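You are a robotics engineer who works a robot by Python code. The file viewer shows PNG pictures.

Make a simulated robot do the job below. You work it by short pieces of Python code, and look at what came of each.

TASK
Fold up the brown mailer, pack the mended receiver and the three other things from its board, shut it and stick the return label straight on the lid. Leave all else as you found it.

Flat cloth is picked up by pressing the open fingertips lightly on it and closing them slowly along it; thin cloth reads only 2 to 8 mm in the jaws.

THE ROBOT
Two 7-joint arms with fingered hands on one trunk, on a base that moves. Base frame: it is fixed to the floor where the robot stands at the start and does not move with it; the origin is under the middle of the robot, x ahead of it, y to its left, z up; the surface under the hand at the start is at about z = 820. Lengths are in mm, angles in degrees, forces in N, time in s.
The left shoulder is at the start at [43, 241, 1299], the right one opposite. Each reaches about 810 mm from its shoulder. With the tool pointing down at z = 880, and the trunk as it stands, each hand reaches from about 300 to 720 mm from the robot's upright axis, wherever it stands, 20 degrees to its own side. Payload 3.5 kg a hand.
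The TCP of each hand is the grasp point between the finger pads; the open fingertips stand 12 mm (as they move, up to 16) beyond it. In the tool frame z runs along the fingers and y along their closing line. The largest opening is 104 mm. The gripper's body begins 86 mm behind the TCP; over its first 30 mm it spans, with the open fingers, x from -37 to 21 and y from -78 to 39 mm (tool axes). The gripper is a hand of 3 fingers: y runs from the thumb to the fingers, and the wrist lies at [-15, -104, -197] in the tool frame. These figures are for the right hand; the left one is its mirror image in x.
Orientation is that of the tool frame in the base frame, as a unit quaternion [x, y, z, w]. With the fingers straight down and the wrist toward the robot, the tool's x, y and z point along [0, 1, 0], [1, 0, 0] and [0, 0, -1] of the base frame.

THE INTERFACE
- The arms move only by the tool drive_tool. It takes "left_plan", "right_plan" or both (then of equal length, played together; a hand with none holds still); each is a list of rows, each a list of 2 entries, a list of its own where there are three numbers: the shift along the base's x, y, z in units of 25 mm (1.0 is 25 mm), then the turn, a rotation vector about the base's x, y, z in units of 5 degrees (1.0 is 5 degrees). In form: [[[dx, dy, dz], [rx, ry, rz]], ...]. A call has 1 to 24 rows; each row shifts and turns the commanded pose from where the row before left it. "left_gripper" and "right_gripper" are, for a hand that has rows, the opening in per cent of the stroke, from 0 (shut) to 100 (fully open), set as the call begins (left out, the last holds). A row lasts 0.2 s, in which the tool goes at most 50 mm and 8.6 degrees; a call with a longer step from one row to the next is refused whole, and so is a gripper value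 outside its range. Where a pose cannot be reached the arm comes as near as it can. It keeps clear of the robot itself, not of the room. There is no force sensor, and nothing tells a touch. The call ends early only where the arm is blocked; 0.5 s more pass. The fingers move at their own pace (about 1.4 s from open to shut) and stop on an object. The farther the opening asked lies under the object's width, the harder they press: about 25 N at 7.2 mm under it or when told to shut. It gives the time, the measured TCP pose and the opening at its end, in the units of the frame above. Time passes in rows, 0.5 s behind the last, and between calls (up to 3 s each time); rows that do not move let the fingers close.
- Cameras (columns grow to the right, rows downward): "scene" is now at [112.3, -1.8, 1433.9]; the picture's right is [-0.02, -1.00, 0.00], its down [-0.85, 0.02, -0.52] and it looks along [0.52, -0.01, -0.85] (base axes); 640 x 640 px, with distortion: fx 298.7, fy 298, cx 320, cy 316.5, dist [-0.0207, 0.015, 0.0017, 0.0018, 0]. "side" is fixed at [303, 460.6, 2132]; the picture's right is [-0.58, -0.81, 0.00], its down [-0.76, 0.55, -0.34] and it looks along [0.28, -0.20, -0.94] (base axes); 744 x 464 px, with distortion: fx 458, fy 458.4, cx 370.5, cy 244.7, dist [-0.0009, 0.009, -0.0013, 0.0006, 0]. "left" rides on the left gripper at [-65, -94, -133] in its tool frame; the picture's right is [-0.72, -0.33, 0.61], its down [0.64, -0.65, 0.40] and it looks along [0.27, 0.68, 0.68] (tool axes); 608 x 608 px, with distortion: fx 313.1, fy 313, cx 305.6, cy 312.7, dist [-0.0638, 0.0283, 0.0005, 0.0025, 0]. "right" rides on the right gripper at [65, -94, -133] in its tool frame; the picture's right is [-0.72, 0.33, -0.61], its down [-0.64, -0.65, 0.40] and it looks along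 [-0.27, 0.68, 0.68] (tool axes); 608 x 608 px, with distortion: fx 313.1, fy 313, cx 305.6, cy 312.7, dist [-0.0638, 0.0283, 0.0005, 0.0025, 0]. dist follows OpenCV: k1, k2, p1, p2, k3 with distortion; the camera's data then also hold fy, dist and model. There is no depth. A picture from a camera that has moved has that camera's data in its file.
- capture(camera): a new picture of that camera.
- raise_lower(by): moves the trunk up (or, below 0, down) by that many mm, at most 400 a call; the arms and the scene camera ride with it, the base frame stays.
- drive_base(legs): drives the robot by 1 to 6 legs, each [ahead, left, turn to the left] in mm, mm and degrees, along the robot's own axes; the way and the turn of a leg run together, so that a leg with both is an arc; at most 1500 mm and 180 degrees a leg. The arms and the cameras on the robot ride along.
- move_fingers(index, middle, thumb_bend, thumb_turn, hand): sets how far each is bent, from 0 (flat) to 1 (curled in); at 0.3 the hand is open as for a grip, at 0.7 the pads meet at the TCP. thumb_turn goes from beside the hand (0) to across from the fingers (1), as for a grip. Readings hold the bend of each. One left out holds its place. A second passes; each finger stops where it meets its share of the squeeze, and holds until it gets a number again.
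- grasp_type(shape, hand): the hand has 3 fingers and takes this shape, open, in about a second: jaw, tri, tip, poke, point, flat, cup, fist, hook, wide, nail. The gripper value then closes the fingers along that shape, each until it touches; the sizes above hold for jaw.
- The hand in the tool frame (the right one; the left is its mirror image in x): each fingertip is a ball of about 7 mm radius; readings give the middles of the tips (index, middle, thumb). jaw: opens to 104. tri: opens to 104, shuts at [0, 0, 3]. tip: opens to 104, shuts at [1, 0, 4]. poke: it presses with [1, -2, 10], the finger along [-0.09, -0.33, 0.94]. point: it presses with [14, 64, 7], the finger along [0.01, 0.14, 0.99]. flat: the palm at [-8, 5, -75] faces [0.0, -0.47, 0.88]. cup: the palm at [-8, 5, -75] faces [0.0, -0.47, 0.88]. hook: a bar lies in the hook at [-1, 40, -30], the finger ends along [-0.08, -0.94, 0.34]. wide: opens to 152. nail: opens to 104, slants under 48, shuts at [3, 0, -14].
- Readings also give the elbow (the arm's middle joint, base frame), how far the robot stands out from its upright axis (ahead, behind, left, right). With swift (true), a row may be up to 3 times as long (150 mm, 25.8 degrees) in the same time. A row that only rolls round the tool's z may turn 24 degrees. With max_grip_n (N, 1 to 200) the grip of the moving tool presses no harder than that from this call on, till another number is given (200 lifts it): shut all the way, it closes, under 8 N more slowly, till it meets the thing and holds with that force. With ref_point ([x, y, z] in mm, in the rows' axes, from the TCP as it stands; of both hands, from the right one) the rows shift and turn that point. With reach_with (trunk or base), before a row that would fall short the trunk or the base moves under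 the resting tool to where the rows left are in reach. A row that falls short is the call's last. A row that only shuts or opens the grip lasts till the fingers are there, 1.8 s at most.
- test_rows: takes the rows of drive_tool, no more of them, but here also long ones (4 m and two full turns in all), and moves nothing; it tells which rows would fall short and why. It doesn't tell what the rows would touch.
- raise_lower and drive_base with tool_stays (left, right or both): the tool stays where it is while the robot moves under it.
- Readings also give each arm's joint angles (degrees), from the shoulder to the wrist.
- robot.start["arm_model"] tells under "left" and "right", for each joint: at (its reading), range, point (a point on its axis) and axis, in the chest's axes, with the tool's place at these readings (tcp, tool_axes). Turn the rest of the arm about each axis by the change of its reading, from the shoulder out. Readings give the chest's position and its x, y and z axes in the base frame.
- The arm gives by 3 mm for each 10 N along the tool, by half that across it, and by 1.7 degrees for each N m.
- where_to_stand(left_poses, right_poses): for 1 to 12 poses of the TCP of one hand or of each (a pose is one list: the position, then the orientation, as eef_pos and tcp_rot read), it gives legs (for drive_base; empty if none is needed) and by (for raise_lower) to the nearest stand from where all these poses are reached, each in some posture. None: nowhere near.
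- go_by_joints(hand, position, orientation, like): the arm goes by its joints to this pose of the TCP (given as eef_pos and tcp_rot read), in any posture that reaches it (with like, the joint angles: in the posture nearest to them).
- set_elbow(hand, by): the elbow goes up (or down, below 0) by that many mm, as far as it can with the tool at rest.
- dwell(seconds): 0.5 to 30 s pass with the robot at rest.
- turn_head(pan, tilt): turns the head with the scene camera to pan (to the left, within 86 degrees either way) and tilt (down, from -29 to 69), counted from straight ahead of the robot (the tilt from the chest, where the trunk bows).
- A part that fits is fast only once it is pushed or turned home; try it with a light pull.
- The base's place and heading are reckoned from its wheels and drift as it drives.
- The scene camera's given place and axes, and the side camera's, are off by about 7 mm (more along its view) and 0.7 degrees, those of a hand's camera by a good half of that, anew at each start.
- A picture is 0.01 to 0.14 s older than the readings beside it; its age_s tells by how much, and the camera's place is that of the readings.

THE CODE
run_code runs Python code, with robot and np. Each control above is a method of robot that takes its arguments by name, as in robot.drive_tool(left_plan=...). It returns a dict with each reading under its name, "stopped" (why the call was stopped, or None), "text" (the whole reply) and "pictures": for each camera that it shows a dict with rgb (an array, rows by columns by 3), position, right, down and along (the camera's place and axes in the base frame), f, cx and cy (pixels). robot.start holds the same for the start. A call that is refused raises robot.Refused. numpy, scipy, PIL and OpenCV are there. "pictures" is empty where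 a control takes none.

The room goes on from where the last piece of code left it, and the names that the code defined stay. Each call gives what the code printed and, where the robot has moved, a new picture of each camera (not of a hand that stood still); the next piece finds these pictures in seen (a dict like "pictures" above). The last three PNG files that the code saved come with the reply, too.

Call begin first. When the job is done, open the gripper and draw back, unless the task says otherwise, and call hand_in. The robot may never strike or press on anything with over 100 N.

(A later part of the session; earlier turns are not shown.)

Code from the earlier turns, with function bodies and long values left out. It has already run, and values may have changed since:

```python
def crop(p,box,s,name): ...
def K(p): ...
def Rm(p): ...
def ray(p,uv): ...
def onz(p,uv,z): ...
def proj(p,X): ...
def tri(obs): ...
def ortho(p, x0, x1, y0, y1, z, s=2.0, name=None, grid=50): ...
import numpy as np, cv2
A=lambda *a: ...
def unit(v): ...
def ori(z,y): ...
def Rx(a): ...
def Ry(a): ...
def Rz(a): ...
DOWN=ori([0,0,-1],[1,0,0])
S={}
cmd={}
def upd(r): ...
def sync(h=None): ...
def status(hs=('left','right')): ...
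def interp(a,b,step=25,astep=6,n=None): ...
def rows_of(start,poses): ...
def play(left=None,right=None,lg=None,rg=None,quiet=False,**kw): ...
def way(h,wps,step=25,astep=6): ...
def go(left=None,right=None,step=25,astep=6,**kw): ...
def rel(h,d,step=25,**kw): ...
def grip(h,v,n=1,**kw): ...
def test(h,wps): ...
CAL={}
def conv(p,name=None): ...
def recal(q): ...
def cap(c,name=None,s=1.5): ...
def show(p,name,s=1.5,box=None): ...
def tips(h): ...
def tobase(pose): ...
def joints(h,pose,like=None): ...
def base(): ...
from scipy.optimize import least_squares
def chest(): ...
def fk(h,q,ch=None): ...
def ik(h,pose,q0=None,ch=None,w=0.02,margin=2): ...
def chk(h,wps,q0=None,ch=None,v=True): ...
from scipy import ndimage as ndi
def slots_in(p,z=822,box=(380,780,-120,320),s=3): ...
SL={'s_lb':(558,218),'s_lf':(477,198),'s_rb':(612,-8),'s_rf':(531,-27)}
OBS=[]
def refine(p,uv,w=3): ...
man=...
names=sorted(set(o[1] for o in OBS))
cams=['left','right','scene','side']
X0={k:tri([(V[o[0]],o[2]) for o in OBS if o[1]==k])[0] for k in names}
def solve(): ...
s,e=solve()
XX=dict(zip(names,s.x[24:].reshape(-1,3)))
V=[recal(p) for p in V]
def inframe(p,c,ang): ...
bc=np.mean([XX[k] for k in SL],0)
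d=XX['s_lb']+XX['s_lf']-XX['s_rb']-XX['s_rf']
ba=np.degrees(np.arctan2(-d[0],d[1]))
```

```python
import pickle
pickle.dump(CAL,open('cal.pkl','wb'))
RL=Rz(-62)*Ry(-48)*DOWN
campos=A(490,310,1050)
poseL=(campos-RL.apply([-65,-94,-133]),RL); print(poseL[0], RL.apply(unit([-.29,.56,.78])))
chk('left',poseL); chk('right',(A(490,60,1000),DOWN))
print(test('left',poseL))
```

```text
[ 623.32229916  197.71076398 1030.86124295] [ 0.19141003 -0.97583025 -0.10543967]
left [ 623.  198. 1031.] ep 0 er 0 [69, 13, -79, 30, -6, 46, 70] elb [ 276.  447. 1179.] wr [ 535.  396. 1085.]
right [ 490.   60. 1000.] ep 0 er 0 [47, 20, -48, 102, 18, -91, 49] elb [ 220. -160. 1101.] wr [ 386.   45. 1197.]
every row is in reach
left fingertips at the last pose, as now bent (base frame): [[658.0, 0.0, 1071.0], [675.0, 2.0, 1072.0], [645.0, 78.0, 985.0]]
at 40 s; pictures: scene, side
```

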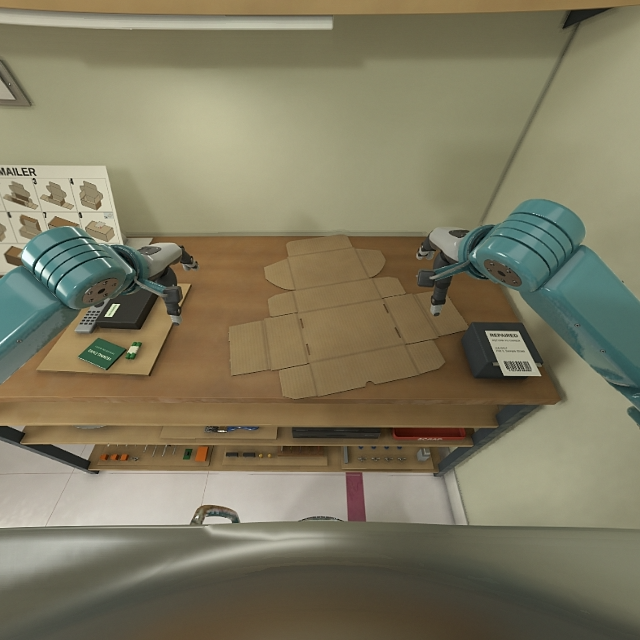

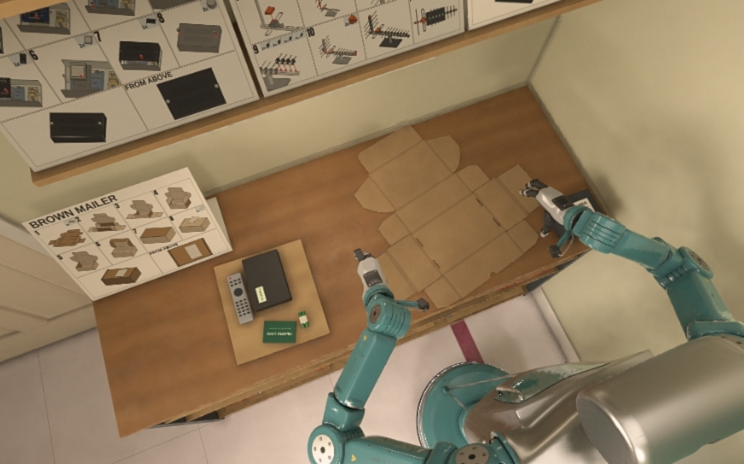

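```python
go(left=(poseL[0]+A(-15,10,-20),RL),step=35)
go(right=(A(470,80,1000),DOWN),step=35)
def planeview(p,h,xoff=0,yr=(-130,130),zr=(-150,40),s=2.4,name=None):
    # view of the tool's y-z plane: right = +y tool, down = +z tool
    P,R=S[h]; M=R.as_matrix()
    F=np.array([-M[:,2],-M[:,1],np.cross(-M[:,2],-M[:,1])])
    q=dict(p); q['position']=F@(A(p['position'])-P)
    for k in ('right','down','along'): q[k]=F@A(p[k])
    return ortho(q,-zr[1],-zr[0],-yr[1],-yr[0],xoff,s,name,20)
def shape(h,s): 
    r=upd(robot.grasp_type(shape=s,hand=h)); print(s,r[h+'_fingertips'],r[h+'_bend'],r[h+'_grip_width']); return r
ims=[]
def snap(t):
    p=cap('left'); im=planeview(p,'right'); cv2.putText(im,t,(300,50),0,0.8,(255,255,0),2); ims.append(im); print(t,S['r']['right_fingertips'],S['r']['right_bend'],S['r']['right_grip_width'])
snap('jaw100'); grip('right',0,quiet=True); snap('jaw0')
shape('right','nail'); grip('right',45,quiet=True); snap('nail45'); grip('right',25,quiet=True); snap('nail25'); grip('right',0,quiet=True); snap('nail0')
shape('right','hook'); snap('hook')
show(np.vstack([np.hstack(ims[:2]),np.hstack(ims[2:4]),np.hstack(ims[4:6])]),'a.png',1)
```

```text
left p [ 611.   206.6 1012.2] z [ 0.36 -0.65 -0.67] y [ 0.31 -0.59  0.74] err [ 2.6 -1.1  1.3] [ 0.1 -0.4  0.2] w 103.8 jaw q [56, 8, -33, 34, 122, -52, -99] elb [ 252.  433. 1134.]
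right p [473.   80.4 999.4] z [-0. -0. -1.] y [ 1. -0. -0.] err [ 3.   0.4 -0.6] [-0.2  0.1 -0.2] w 103.9 jaw q [46, 18, -49, 104, 16, -94, 51] elb [ 217. -149. 1093.]
jaw100 [[5.7, 58.1, 3.7], [-10.7, 59.0, 4.6], [0.4, -59.7, 1.5]] [0.3, 0.3, 0.3, 0.97] 103.9
jaw0 [[5.5, 3.7, 4.8], [-11.0, 3.4, 4.0], [0.5, -7.0, 3.9]] [0.69, 0.71, 0.7, 1.0] 0.1
nail [[1.1, 57.4, 3.5], [-8.9, -3.8, -45.9], [-0.2, -51.7, 4.2]] [0.31, 0.92, 0.34, 0.98] 93.4
nail45 [[0.9, 31.4, -14.1], [-9.5, -4.2, -46.7], [1.2, -31.0, -13.3]] [0.6, 0.93, 0.39, 1.0] 46.4
nail25 [[1.6, 20.4, -13.0], [-9.5, -4.2, -46.7], [2.3, -20.8, -15.0]] [0.71, 0.93, 0.5, 1.0] 25.6
nail0 [[3.6, 3.6, -12.7], [-9.5, -4.2, -46.7], [3.3, -6.7, -14.9]] [0.76, 0.93, 0.51, 1.0] 0.0
hook [[7.9, 34.3, -16.2], [-9.9, 38.7, -8.7], [48.3, 48.8, -41.1]] [0.58, 0.5, 0.76, 0.13] 40.1
hook [[7.9, 34.3, -16.2], [-9.9, 38.7, -8.7], [48.3, 48.8, -41.1]] [0.58, 0.5, 0.76, 0.13] 40.1
at 56 s; pictures: scene, right, left, side, a.png
```

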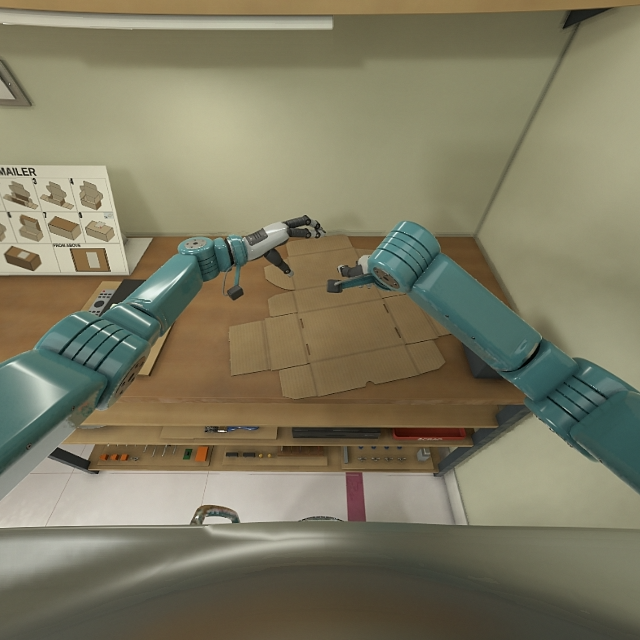

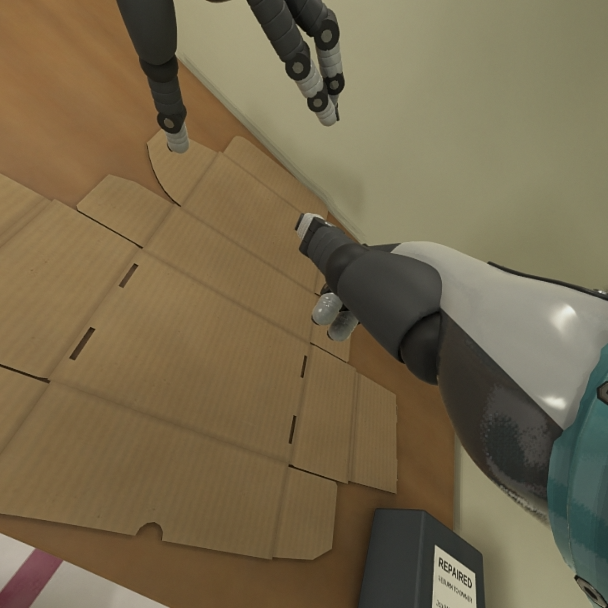

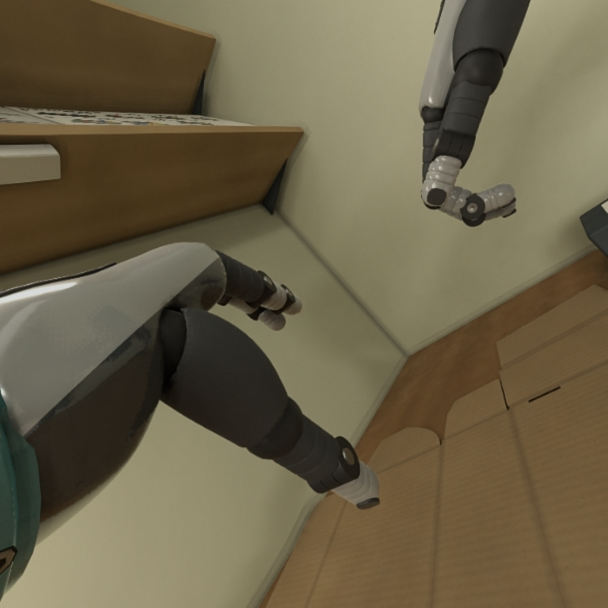

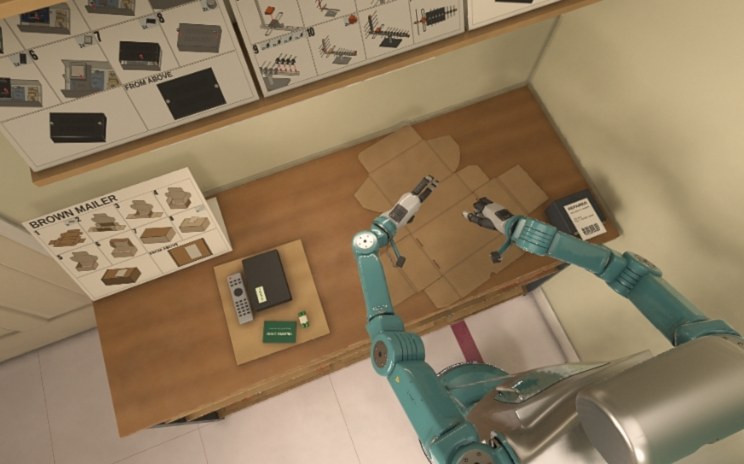

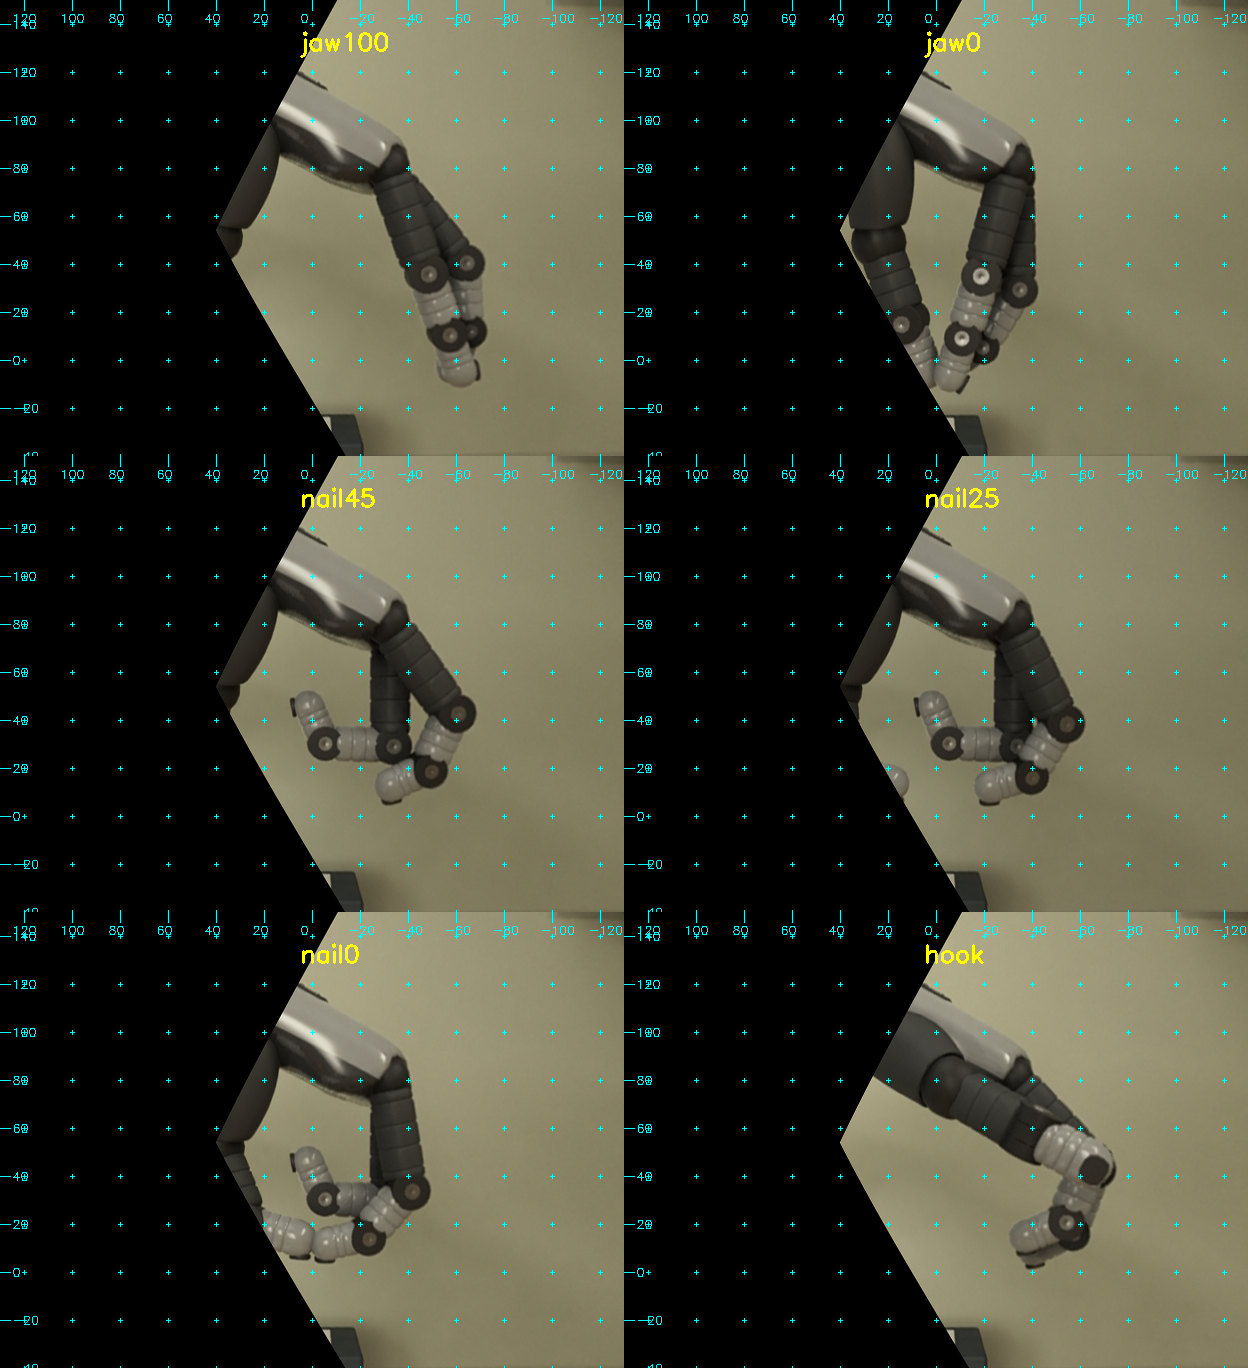

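```python
ims=[]
shape('right','poke'); snap('poke'); shape('right','point'); snap('point'); shape('right','flat'); snap('flat'); shape('right','tip'); grip('right',0,quiet=True); snap('tip0')
show(np.vstack([np.hstack(ims[:2]),np.hstack(ims[2:4])]),'b.png',1)
shape('right','jaw')
go(right=(A(450,-20,1060),Ry(-10)*DOWN),step=35)
HL=(A(470,400,1050),Ry(-10)*DOWN)
go(left=[(A(560,330,1050),Rz(-30)*Ry(-10)*DOWN),HL],step=35)
ortho(V[12],250,1000,-420,900,820,1.0,'a.png',50)
```

```text
poke [[2.3, 4.0, 3.6], [-8.3, -3.3, -45.4], [11.7, 2.1, -37.8]] [0.7, 0.92, 1.0, 0.91] 0.0
poke [[2.3, 4.0, 3.6], [-8.3, -3.3, -45.4], [11.7, 2.1, -37.8]] [0.7, 0.92, 1.0, 0.91] 0.0
point [[13.7, 64.5, -1.6], [-10.2, -8.1, -51.8], [18.2, 34.0, -26.5]] [0.27, 0.96, 0.99, 0.6] 0.0
point [[13.7, 64.5, -1.6], [-10.2, -8.1, -51.8], [18.2, 34.0, -26.5]] [0.27, 0.96, 0.99, 0.6] 0.0
flat [[12.6, 95.1, -24.0], [-10.9, 102.4, -14.7], [42.3, 55.8, -47.0]] [0.01, 0.03, 0.33, 0.19] 95.9
flat [[12.6, 95.1, -24.0], [-10.9, 102.4, -14.7], [42.3, 55.8, -47.0]] [0.01, 0.03, 0.33, 0.19] 95.9
tip [[0.0, 62.7, 0.4], [-9.8, -3.9, -44.2], [10.8, -52.4, 4.2]] [0.28, 0.91, 0.32, 0.88] 92.5
tip0 [[1.8, 3.4, 4.0], [-8.7, -4.4, -46.7], [1.7, -25.4, 3.3]] [0.7, 0.93, 0.57, 1.0] 11.6
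jaw [[4.9, 52.5, 5.4], [-10.2, 51.1, 4.0], [-1.0, -57.4, 2.0]] [0.34, 0.36, 0.33, 0.97] 95.3
right p [ 450.2  -21.3 1059.6] z [ 0.17  0.01 -0.98] y [0.98 0.   0.17] err [ 0.2 -1.3 -0.4] [ 0.3 -0.   0.2] w 104.0 jaw q [40, 38, -39, 126, 20, -92, 50] elb [ 172. -244. 1110.]
left p [ 471.1  399.7 1048.8] z [ 0.18  0.   -0.98] y [0.98 0.   0.18] err [ 1.1 -0.3 -1.2] [ 0.2 -0.1  0.1] w 103.8 jaw q [63, 56, -68, 120, 32, -72, 65] elb [ 168.  642. 1212.]
at 73 s; pictures: scene, right, left, side, b.png, a.png
```

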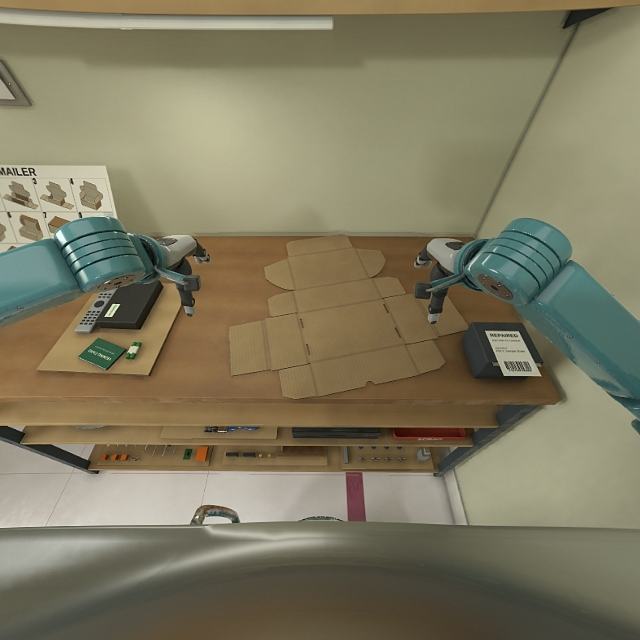

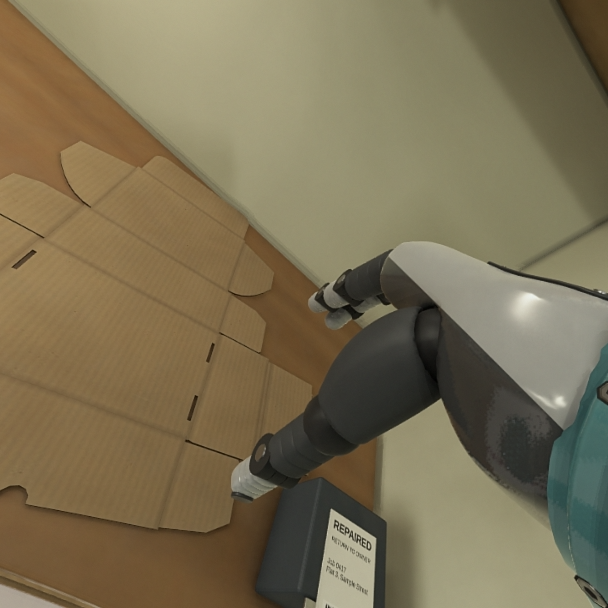

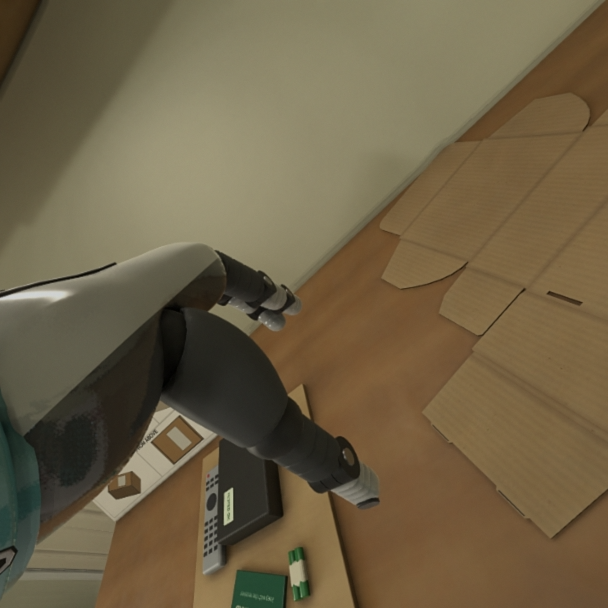

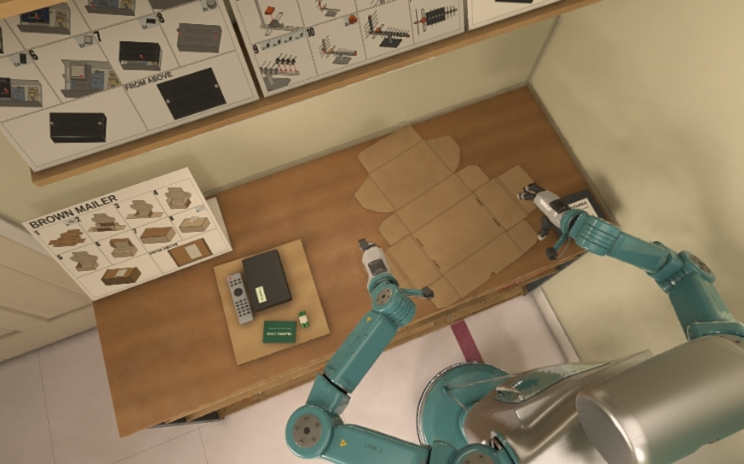

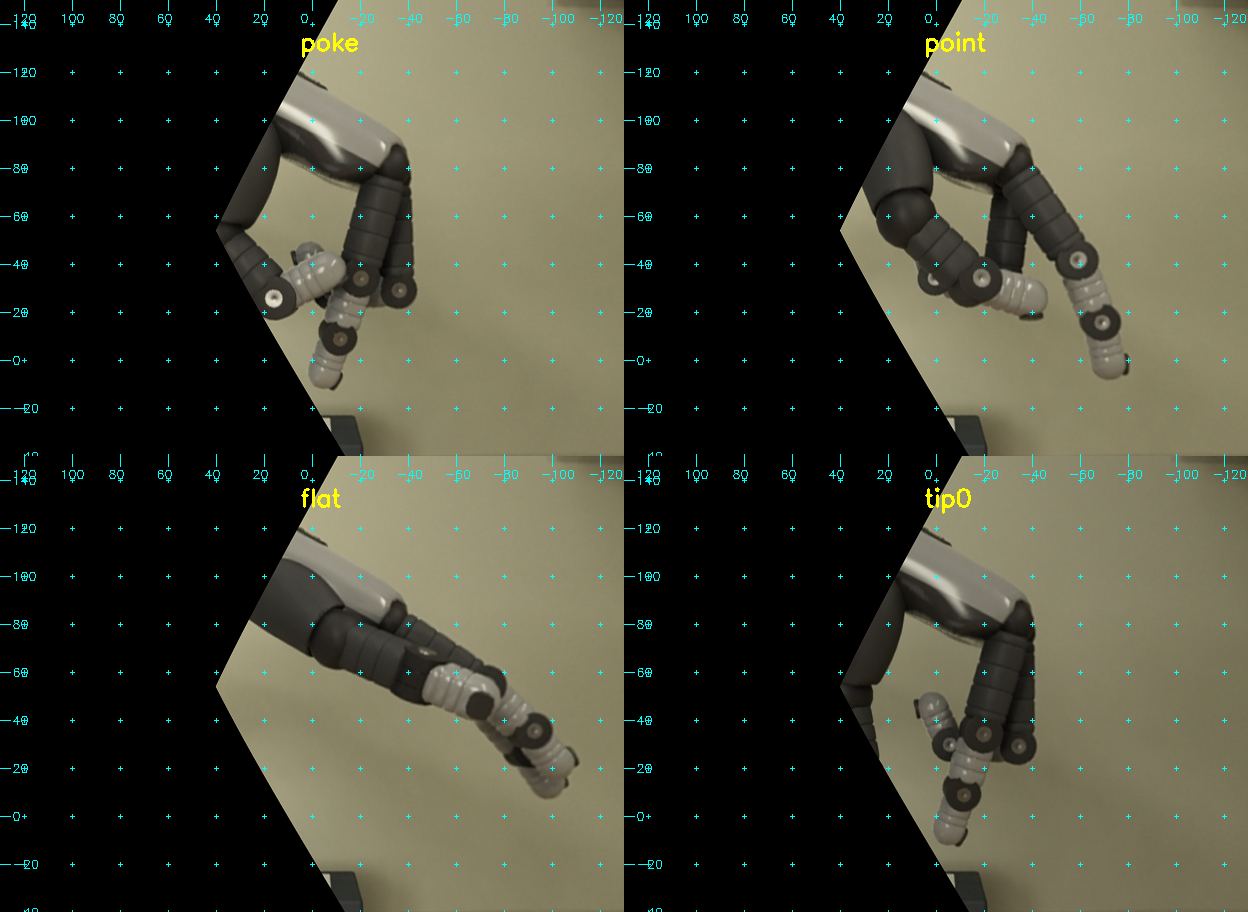

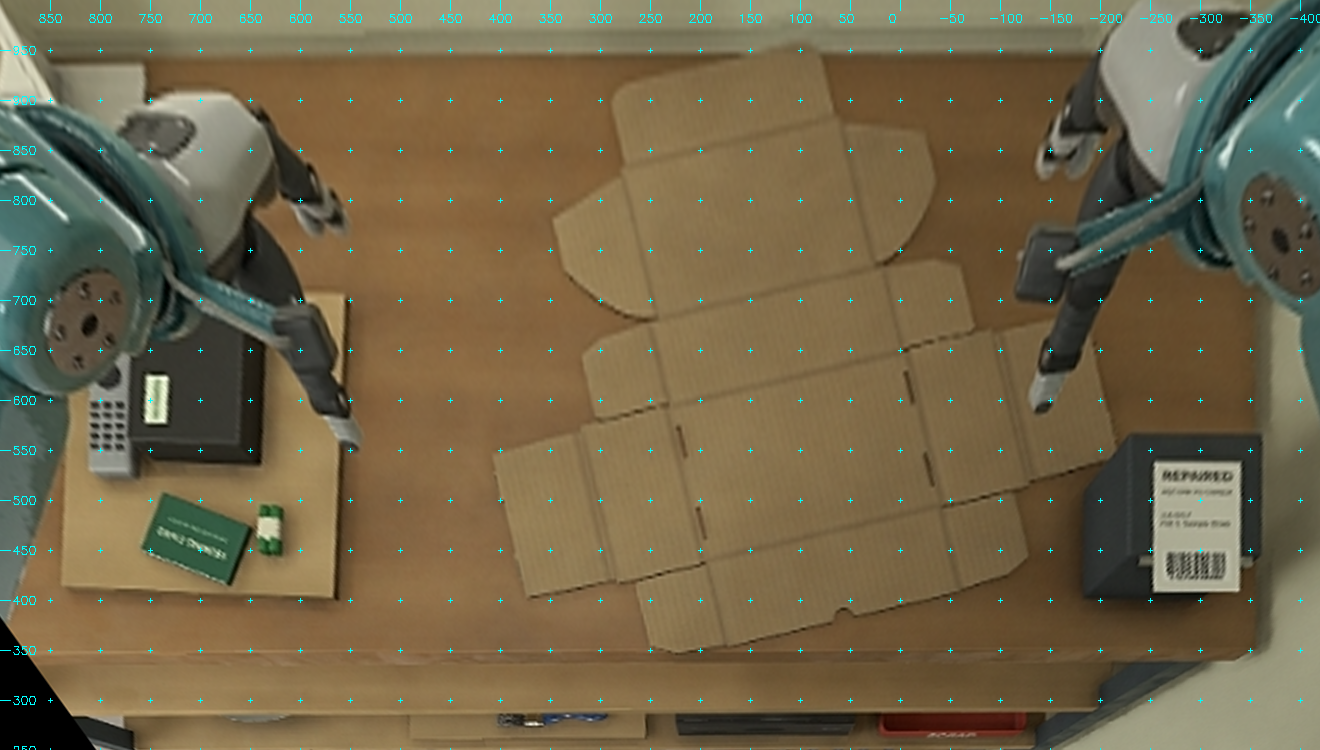

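```python
def B(X,Y,Z=0,c=None,a=None):
    c=bc if c is None else c; a=ba if a is None else a
    return A(c[0],c[1],Z)+Rz(a).apply([X,Y,0])
pl_=B(0,150,860); pr_=B(0,-150,860)
RP=Ry(-8)*DOWN
chk('left',(pl_,RP)); chk('right',(pr_,RP))
go(left=[(pl_+A(0,0,80),RP),(pl_,RP)],right=[(pr_+A(0,0,80),RP),(pr_,RP)],lg=0,rg=0,step=30)
go(left=(B(0,150,841),RP),right=(B(0,-150,841),RP),step=8)
for z in (838,836,834,832,830):
    go(left=(B(0,150,z),RP),right=(B(0,-150,z),RP),quiet=True)
    print(z,[(h,round(S[h][0][2],1),tips(h)[:,2].round(1).tolist(),S['r'][h+'_fingertips']) for h in ('left','right')])
```

```text
left [509. 241. 860.] ep 0 er 0 [52, 19, -80, 81, 8, -62, 76] elb [ 224.  480. 1109.] wr [ 378.  256. 1041.]
right [578. -51. 860.] ep 0 er 0 [41, 25, -46, 69, 14, -47, 41] elb [ 196. -181. 1086.] wr [ 447.  -66. 1041.]
left p [507.5 241.9 858.6] z [ 0.14  0.01 -0.99] y [0.99 0.   0.14] err [-1.4  0.9 -1.4] [ 0.5 -0.1  0.1] w 17.2 jaw q [53, 20, -81, 81, 8, -62, 77] elb [ 226.  476. 1111.]
right p [580.  -51.2 857.6] z [ 0.14  0.   -0.99] y [0.99 0.   0.14] err [ 2.5 -0.1 -2.4] [0.1 0.  0.2] w 18.3 jaw q [41, 24, -45, 68, 14, -47, 39] elb [ 195. -179. 1086.]
left p [509.  240.2 840.1] z [ 0.14  0.01 -0.99] y [0.99 0.   0.14] err [ 0.  -0.8 -0.9] [ 0.4 -0.2  0.1] w 0.0 jaw q [52, 18, -81, 76, 6, -59, 77] elb [ 223.  471. 1104.]
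right p [578.4 -52.3 840.3] z [ 0.14  0.   -0.99] y [0.99 0.   0.14] err [ 0.9 -1.2 -0.7] [0.1 0.  0.2] w 0.0 jaw q [40, 22, -45, 64, 14, -43, 39] elb [ 192. -172. 1080.]
838 [('left', np.float64(837.7), [833.4, 835.7, 836.1], [[-7.0, 2.3, 4.6], [10.0, 0.4, 2.2], [1.1, -1.3, 1.4]]), ('right', np.float64(838.4), [834.0, 836.7, 836.8], [[7.0, 1.7, 4.7], [-10.8, 0.1, 1.7], [-1.1, -2.3, 1.3]])]
836 [('left', np.float64(835.2), [832.2, 834.0, 833.6], [[-6.2, 2.4, 3.3], [10.6, -0.1, 1.3], [1.1, -1.3, 1.4]]), ('right', np.float64(835.9), [831.5, 834.2, 834.3], [[7.0, 1.7, 4.7], [-10.8, 0.1, 1.7], [-1.1, -2.3, 1.3]])]
834 [('left', np.float64(833.6), [830.6, 831.2, 832.0], [[-6.2, 2.4, 3.3], [11.6, 0.4, 2.6], [1.1, -1.3, 1.4]]), ('right', np.float64(835.1), [830.7, 833.4, 833.5], [[7.0, 1.7, 4.7], [-10.8, 0.1, 1.7], [-1.1, -2.3, 1.3]])]
832 [('left', np.float64(833.5), [830.5, 831.1, 831.9], [[-6.2, 2.4, 3.3], [11.6, 0.4, 2.6], [1.1, -1.3, 1.4]]), ('right', np.float64(834.6), [830.2, 832.9, 833.2], [[7.0, 1.7, 4.7], [-10.8, 0.1, 1.7], [-0.8, -1.4, 1.2]])]
830 [('left', np.float64(833.5), [830.5, 831.1, 831.9], [[-6.2, 2.4, 3.3], [11.6, 0.4, 2.6], [1.1, -1.3, 1.4]]), ('right', np.float64(833.0), [828.6, 831.3, 831.6], [[7.0, 1.7, 4.7], [-10.8, 0.1, 1.7], [-0.8, -1.4, 1.2]])]
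at 80 s; pictures: scene, right, left, side
```

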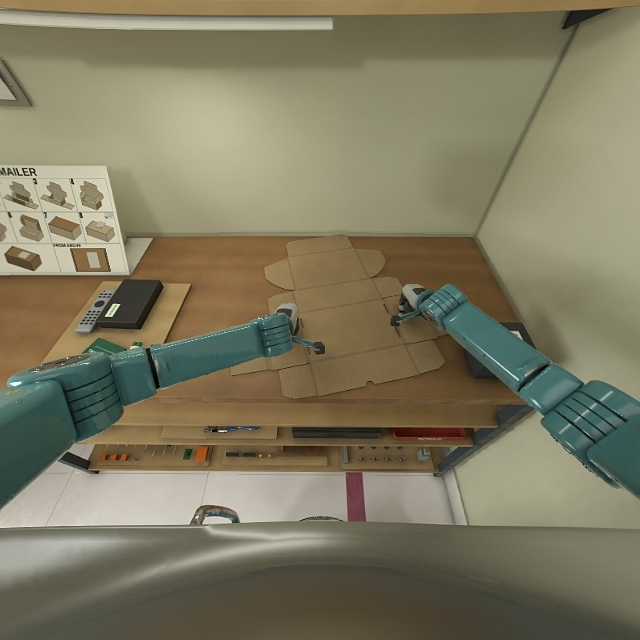

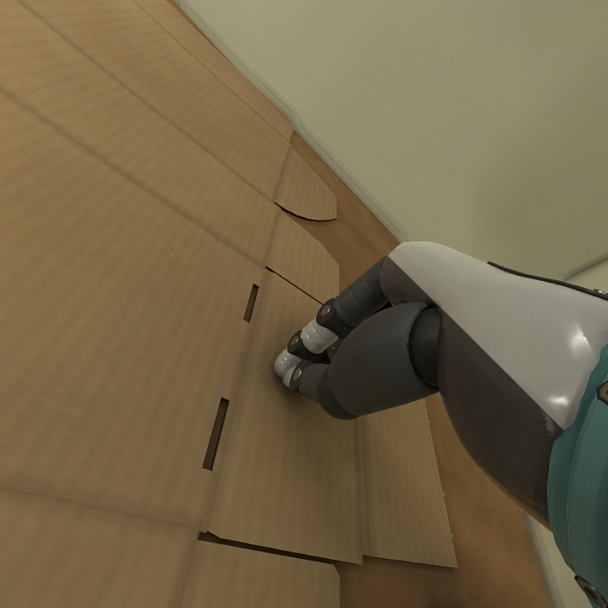

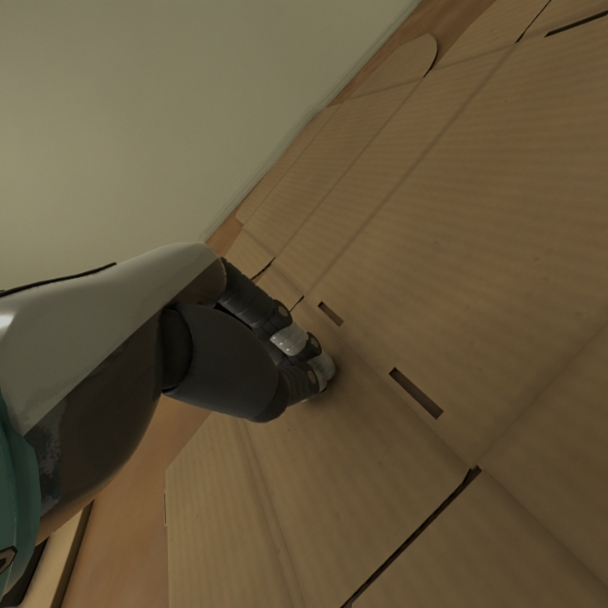

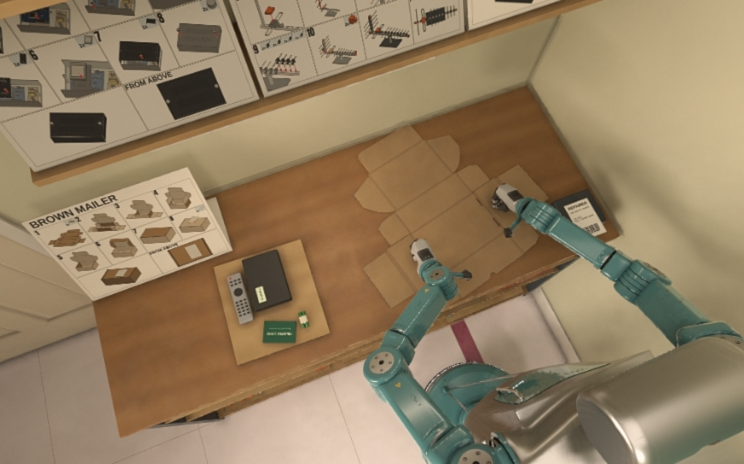

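```python
def dragposes(c0,a0,c1,a1,pts,z,R,n):
    out={h:[] for h in pts}
    for t in np.arange(1,n+1)/n:
        c=A(c0[:2])*(1-t)+A(c1[:2])*t; a=a0*(1-t)+a1*t
        for h in pts: out[h].append((B(pts[h][0],pts[h][1],z[h] if isinstance(z,dict) else z,c,a),R[h] if isinstance(R,dict) else R))
    return out
pts={'left':(0,150),'right':(0,-150)}
c1=bc[:2]+A(-15,75); c2=A(440,170)
d1=dragposes(bc,ba,c1,ba,pts,831,RP,7); d2=dragposes(c1,ba,c2,0,pts,831,RP,12)
play(left=d1['left']+d2['left'],right=d1['right']+d2['right'])
p=cap('scene'); ortho(p,250,1000,-300,650,823,1.3,'a.png',50)
```

```text
left p [443.5 319.4 834.6] z [ 0.15 -0.   -0.99] y [ 0.99 -0.    0.15] err [ 3.5 -0.6  3.6] [-0.2 -0.4 -0.2] w 0.0 jaw q [45, 36, -81, 97, 1, -60, 82] elb [ 171.  558. 1105.]
right p [440.5  20.4 833.9] z [ 0.14  0.01 -0.99] y [0.99 0.   0.14] err [0.5 0.4 2.9] [ 0.3 -0.1  0.2] w 0.0 jaw q [20, 25, -47, 98, -6, -61, 55] elb [ 108. -185. 1036.]
at 84 s; pictures: scene, right, left, side, a.png
```

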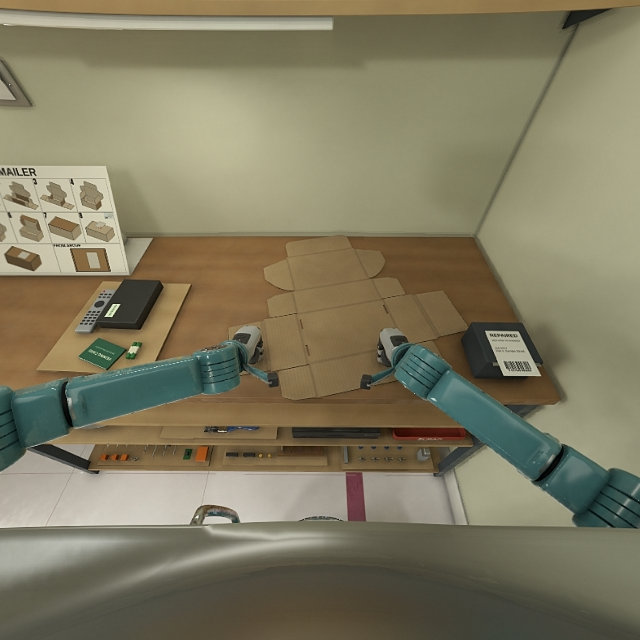

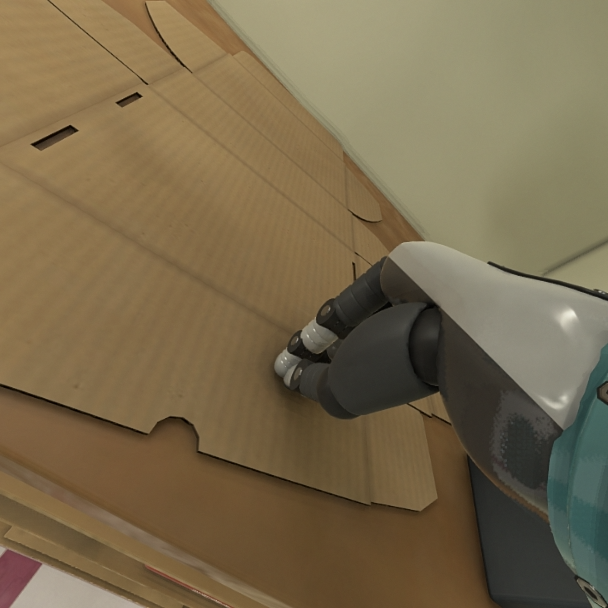

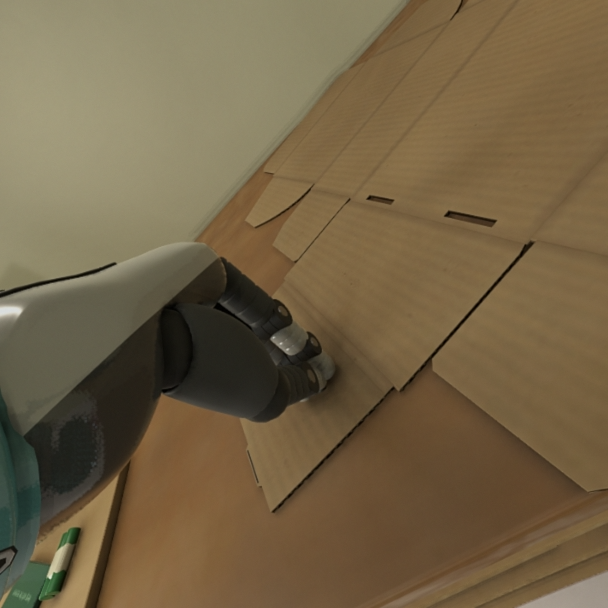

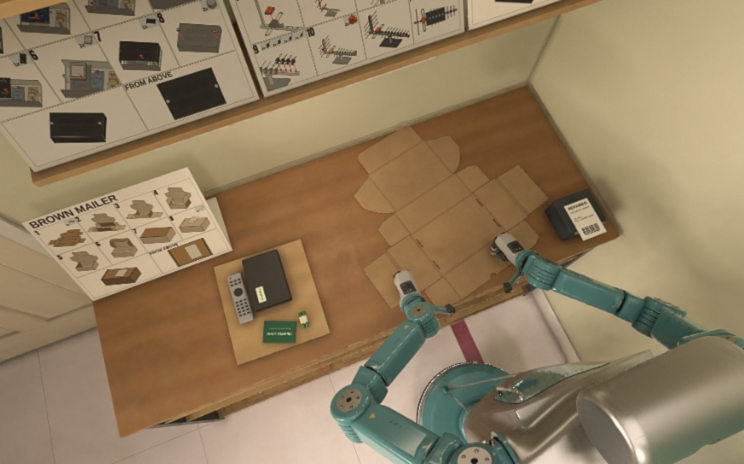

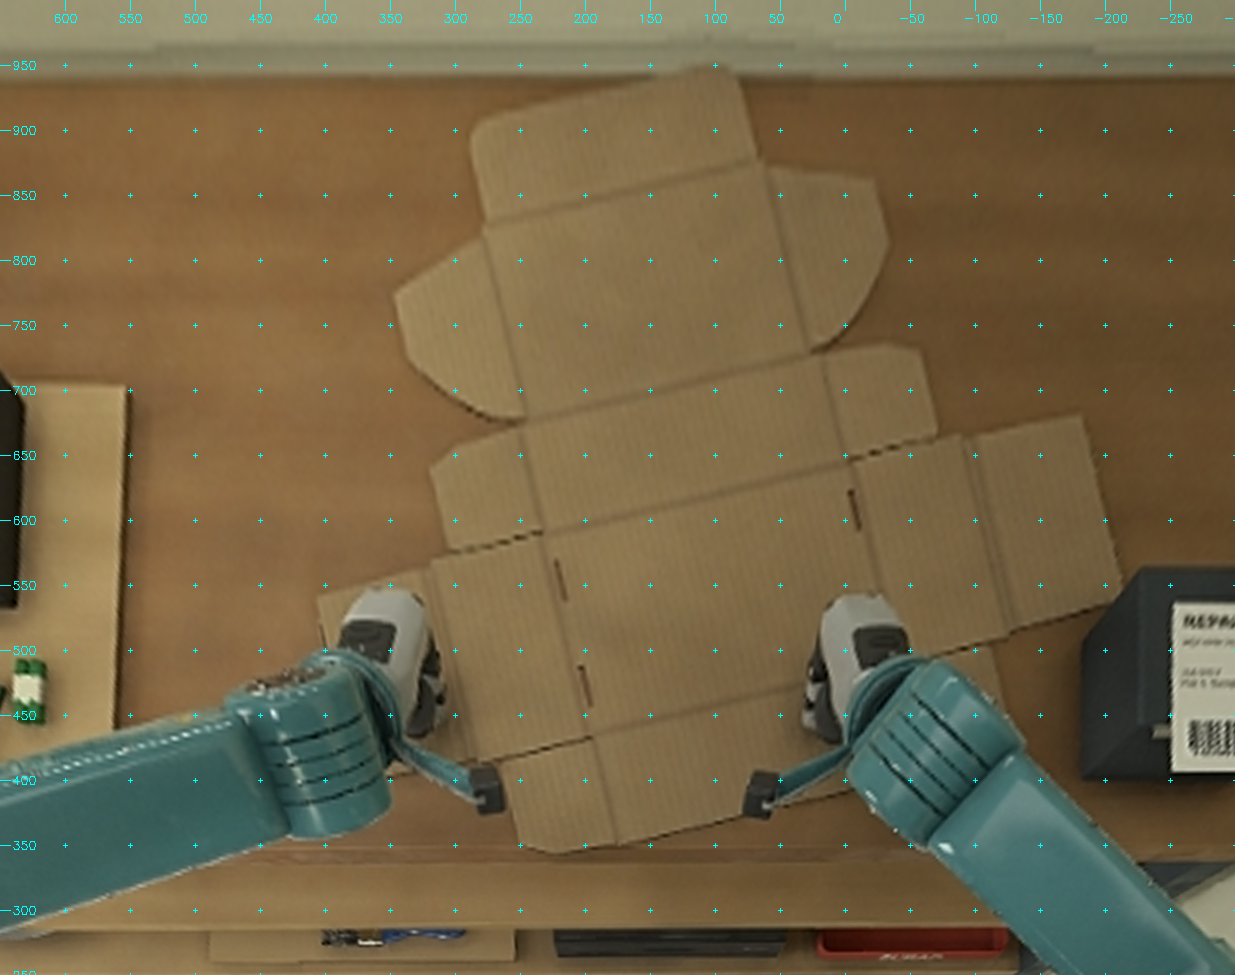

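```python
go(left=(cmd['left'][0]+A(0,0,30),None),right=(cmd['right'][0]+A(0,0,30),None),quiet=True)
RP=Rz(ba)*Ry(-1.3)*DOWN
go(left=(B(0,150,860),RP),right=(B(0,-150,860),RP),lg=100,rg=100)
go(left=(B(0,150,840),RP),right=(B(0,-150,840),RP),step=6)
go(left=(B(0,150,831),RP),right=(B(0,-150,831),RP),step=3)
print(tips('left').round(1),tips('right').round(1))
c1=bc[:2]+A(-10,40)
d1=dragposes(bc,ba,c1,ba,pts,831,RP,5); play(**d1)
print(tips('left').round(1),tips('right').round(1))
def findblank(p,c0,a0,z=823):
    box=(c0[0]-200,c0[0]+200,c0[1]-220,c0[1]+220)
    return [(c.round(1).tolist(),round(float(np.degrees(np.arctan(v[1]/v[0]))),1)) for c,l,v in slots_in(p,z,box)]
for c in ('left','right','scene'): print(c,findblank(cap(c),c1,ba))
```

```text
left p [510.2 238.8 858. ] z [ 0.02  0.01 -1.  ] y [0.97 0.23 0.02] err [ 1.2 -2.1 -2. ] [ 0.3  0.1 -0.1] w 97.9 jaw q [53, 13, -76, 73, 13, -72, 79] elb [ 235.  445. 1109.]
right p [578.3 -50.1 862.1] z [ 0.02  0.01 -1.  ] y [0.97 0.23 0.02] err [0.7 1.  2.1] [0.3 0.1 0.1] w 95.3 jaw q [48, 25, -48, 61, 38, -46, 15] elb [ 216. -183. 1109.]
left p [511.1 241.8 838.5] z [ 0.02  0.01 -1.  ] y [0.97 0.23 0.02] err [ 2.1  0.8 -1.5] [ 0.3  0.1 -0.1] w 97.9 jaw q [52, 12, -76, 69, 12, -68, 80] elb [ 228.  437. 1103.]
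right p [578.3 -51.5 841.6] z [ 0.02  0.01 -1.  ] y [0.97 0.23 0.03] err [ 0.8 -0.4  1.6] [ 0.5 -0.1 -0.1] w 95.3 jaw q [47, 23, -49, 56, 38, -42, 13] elb [ 214. -175. 1105.]
left p [511.6 239.6 833.4] z [ 0.03  0.01 -1.  ] y [0.97 0.22 0.03] err [ 2.6 -1.4  2.4] [ 0.3 -0.4 -0.3] w 97.8 jaw q [53, 11, -78, 67, 12, -67, 81] elb [ 233.  435. 1107.]
right p [577.2 -52.1 832.5] z [ 0.02  0.01 -1.  ] y [0.97 0.23 0.03] err [-0.3 -1.   1.5] [ 0.2 -0.1 -0.1] w 95.3 jaw q [47, 22, -49, 54, 38, -40, 12] elb [ 217. -169. 1103.]
[[569.9 246.7 832.4]
 [566.  263.  830.6]
 [452.9 227.3 830. ]] [[632.6 -33.3 830.9]
 [637.6 -49.2 830.3]
 [519.  -65.9 829.6]]
left p [501.3 277.7 833.2] z [ 0.02  0.01 -1.  ] y [0.97 0.23 0.02] err [ 2.3 -3.2  2.2] [ 0.1 -0.1 -0.1] w 95.7 jaw q [51, 19, -77, 75, 13, -67, 80] elb [ 218.  475. 1107.]
right p [567.8 -13.  832.6] z [ 0.03  0.01 -1.  ] y [0.97 0.22 0.03] err [ 0.3 -1.9  1.6] [ 0.1 -0.3 -0.3] w 92.7 jaw q [45, 20, -49, 58, 30, -43, 19] elb [ 212. -154. 1093.]
[[559.5 285.  831.8]
 [556.4 301.6 830.2]
 [448.5 264.7 829.9]] [[623.3   5.6 831.1]
 [628.9 -10.3 830.3]
 [511.3 -26.8 829.8]]
left [([552.8, 220.4], 12.7)]
right [([677.7, 260.2], 80.2)]
scene [([682.7, -14.1], -22.6), ([556.6, 219.3], 13.8), ([551.8, 301.8], -63.4), ([494.4, -64.0], -76.3), ([473.5, 199.5], 13.5), ([385.1, 19.4], -77.0), ([355.7, 143.0], -75.2)]
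at 96 s; pictures: scene, right, left, side
```

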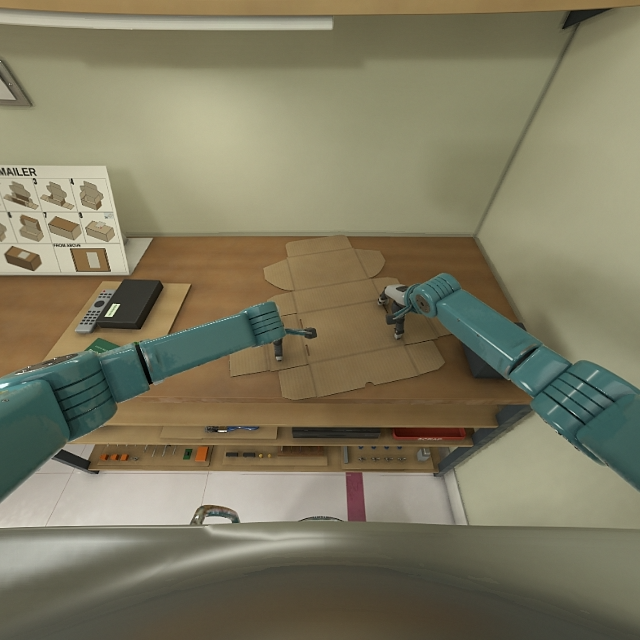

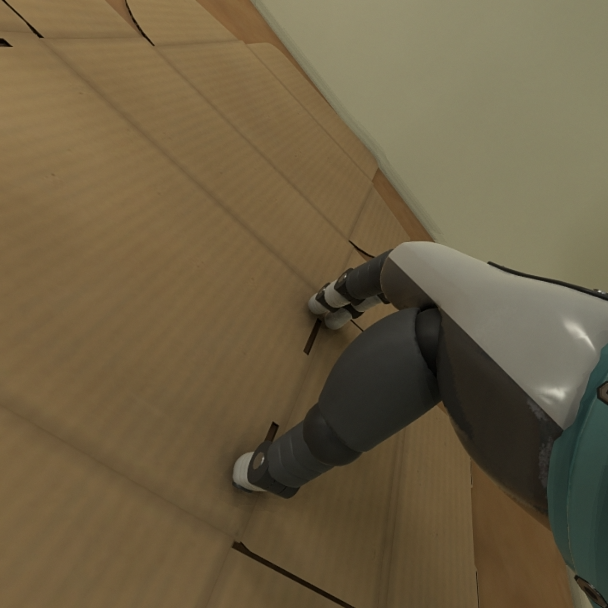

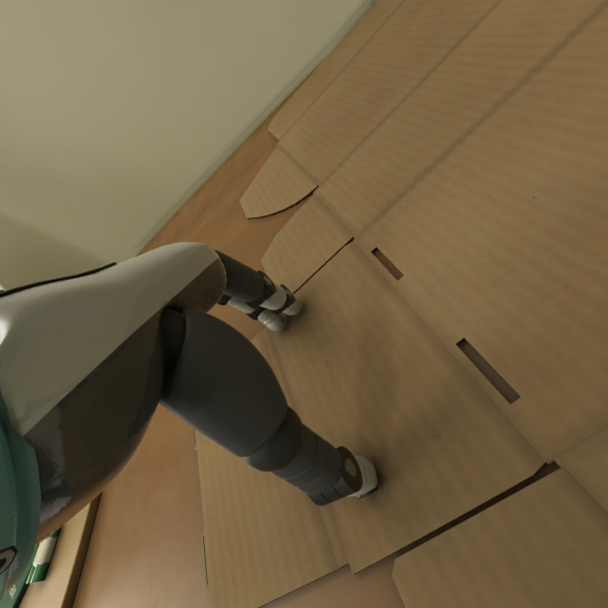

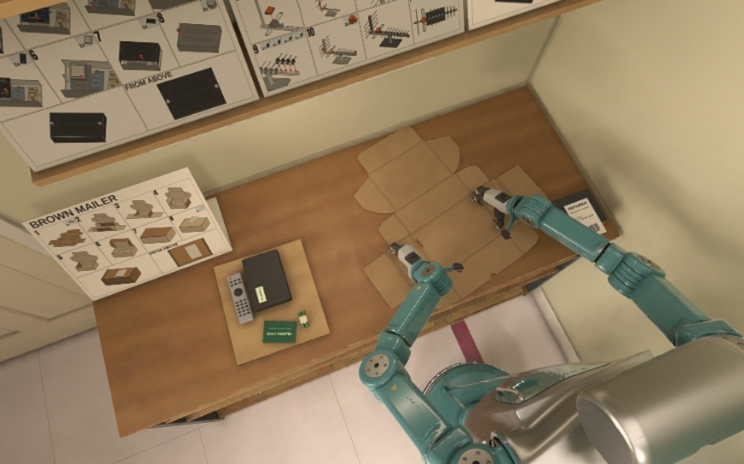

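```python
def at(pt,w,R): return (A(w)-R.apply(A(pt)),R)
def tip(h,i): return A(S['r'][h+'_fingertips'][i])
rel('right',(0,0,60),quiet=True)
shape('right','nail'); grip('right',45,n=4,quiet=True); print(S['r']['right_fingertips'])
p=cap('right'); print(findblank(p,bc,ba))
bc=A(539.5,97.3,823); ba=13.0
RN=Rz(ba)*Ry(-7)*DOWN
th=tip('right',2)
chk('right',at(th,B(-185,-50,830),RN))
go(right=[at(th,B(-185,-50,880),RN),at(th,B(-185,-50,840),RN)],step=20)
for z in (834,831,829,827,825):
    go(right=at(th,B(-185,-50,z),RN),quiet=True); print(z,tips('right').round(1).tolist(),(S['right'][0]-cmd['right'][0]).round(1))
    if tips('right')[2,2]-z>2.2: break
p=cap('right'); show(p,'a.png',3,(100,200,450,550))
```

```text
nail [[1.8, 55.2, 3.8], [-8.6, -2.6, -42.0], [0.7, -59.9, 1.0]] [0.32, 0.9, 0.34, 0.98] 94.6
[[0.7, 30.8, -14.1], [-9.4, -3.5, -46.8], [0.8, -30.4, -15.1]]
[([607.2, -6.4], 13.3), ([588.1, 242.8], -79.0), ([526.4, -25.3], 13.3)]
right [402.  13. 819.] ep 0 er 0 [14, 31, -44, 102, 1, -52, 42] elb [  74. -215. 1039.] wr [ 281.  -30. 1002.]
right p [404.1  14.  829.4] z [ 0.11  0.03 -0.99] y [0.97 0.22 0.12] err [2.2 0.6 0.7] [ 0.1  0.3 -0.1] w 47.0 nail q [18, 34, -49, 104, 2, -54, 47] elb [  91. -227. 1048.]
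834 [[432.5, 20.1, 840.3], [397.8, 1.8, 868.8], [373.1, 6.6, 834.1]] [ 2.6 -0.5 -0. ]
831 [[431.1, 20.5, 836.5], [396.3, 2.1, 864.8], [371.7, 7.0, 830.1]] [ 1.2 -0.1 -0.9]
829 [[430.1, 20.1, 837.1], [395.4, 1.7, 865.4], [370.7, 6.6, 830.8]] [ 0.2 -0.4  1.7]
827 [[431.1, 20.6, 834.9], [396.3, 2.3, 863.2], [371.7, 7.2, 828.5]] [1.2 0.1 1.5]
825 [[430.8, 20.8, 834.5], [396.1, 2.5, 863.0], [371.4, 7.1, 828.0]] [0.9 0.3 3.2]
at 111 s; pictures: scene, right, side, a.png
```

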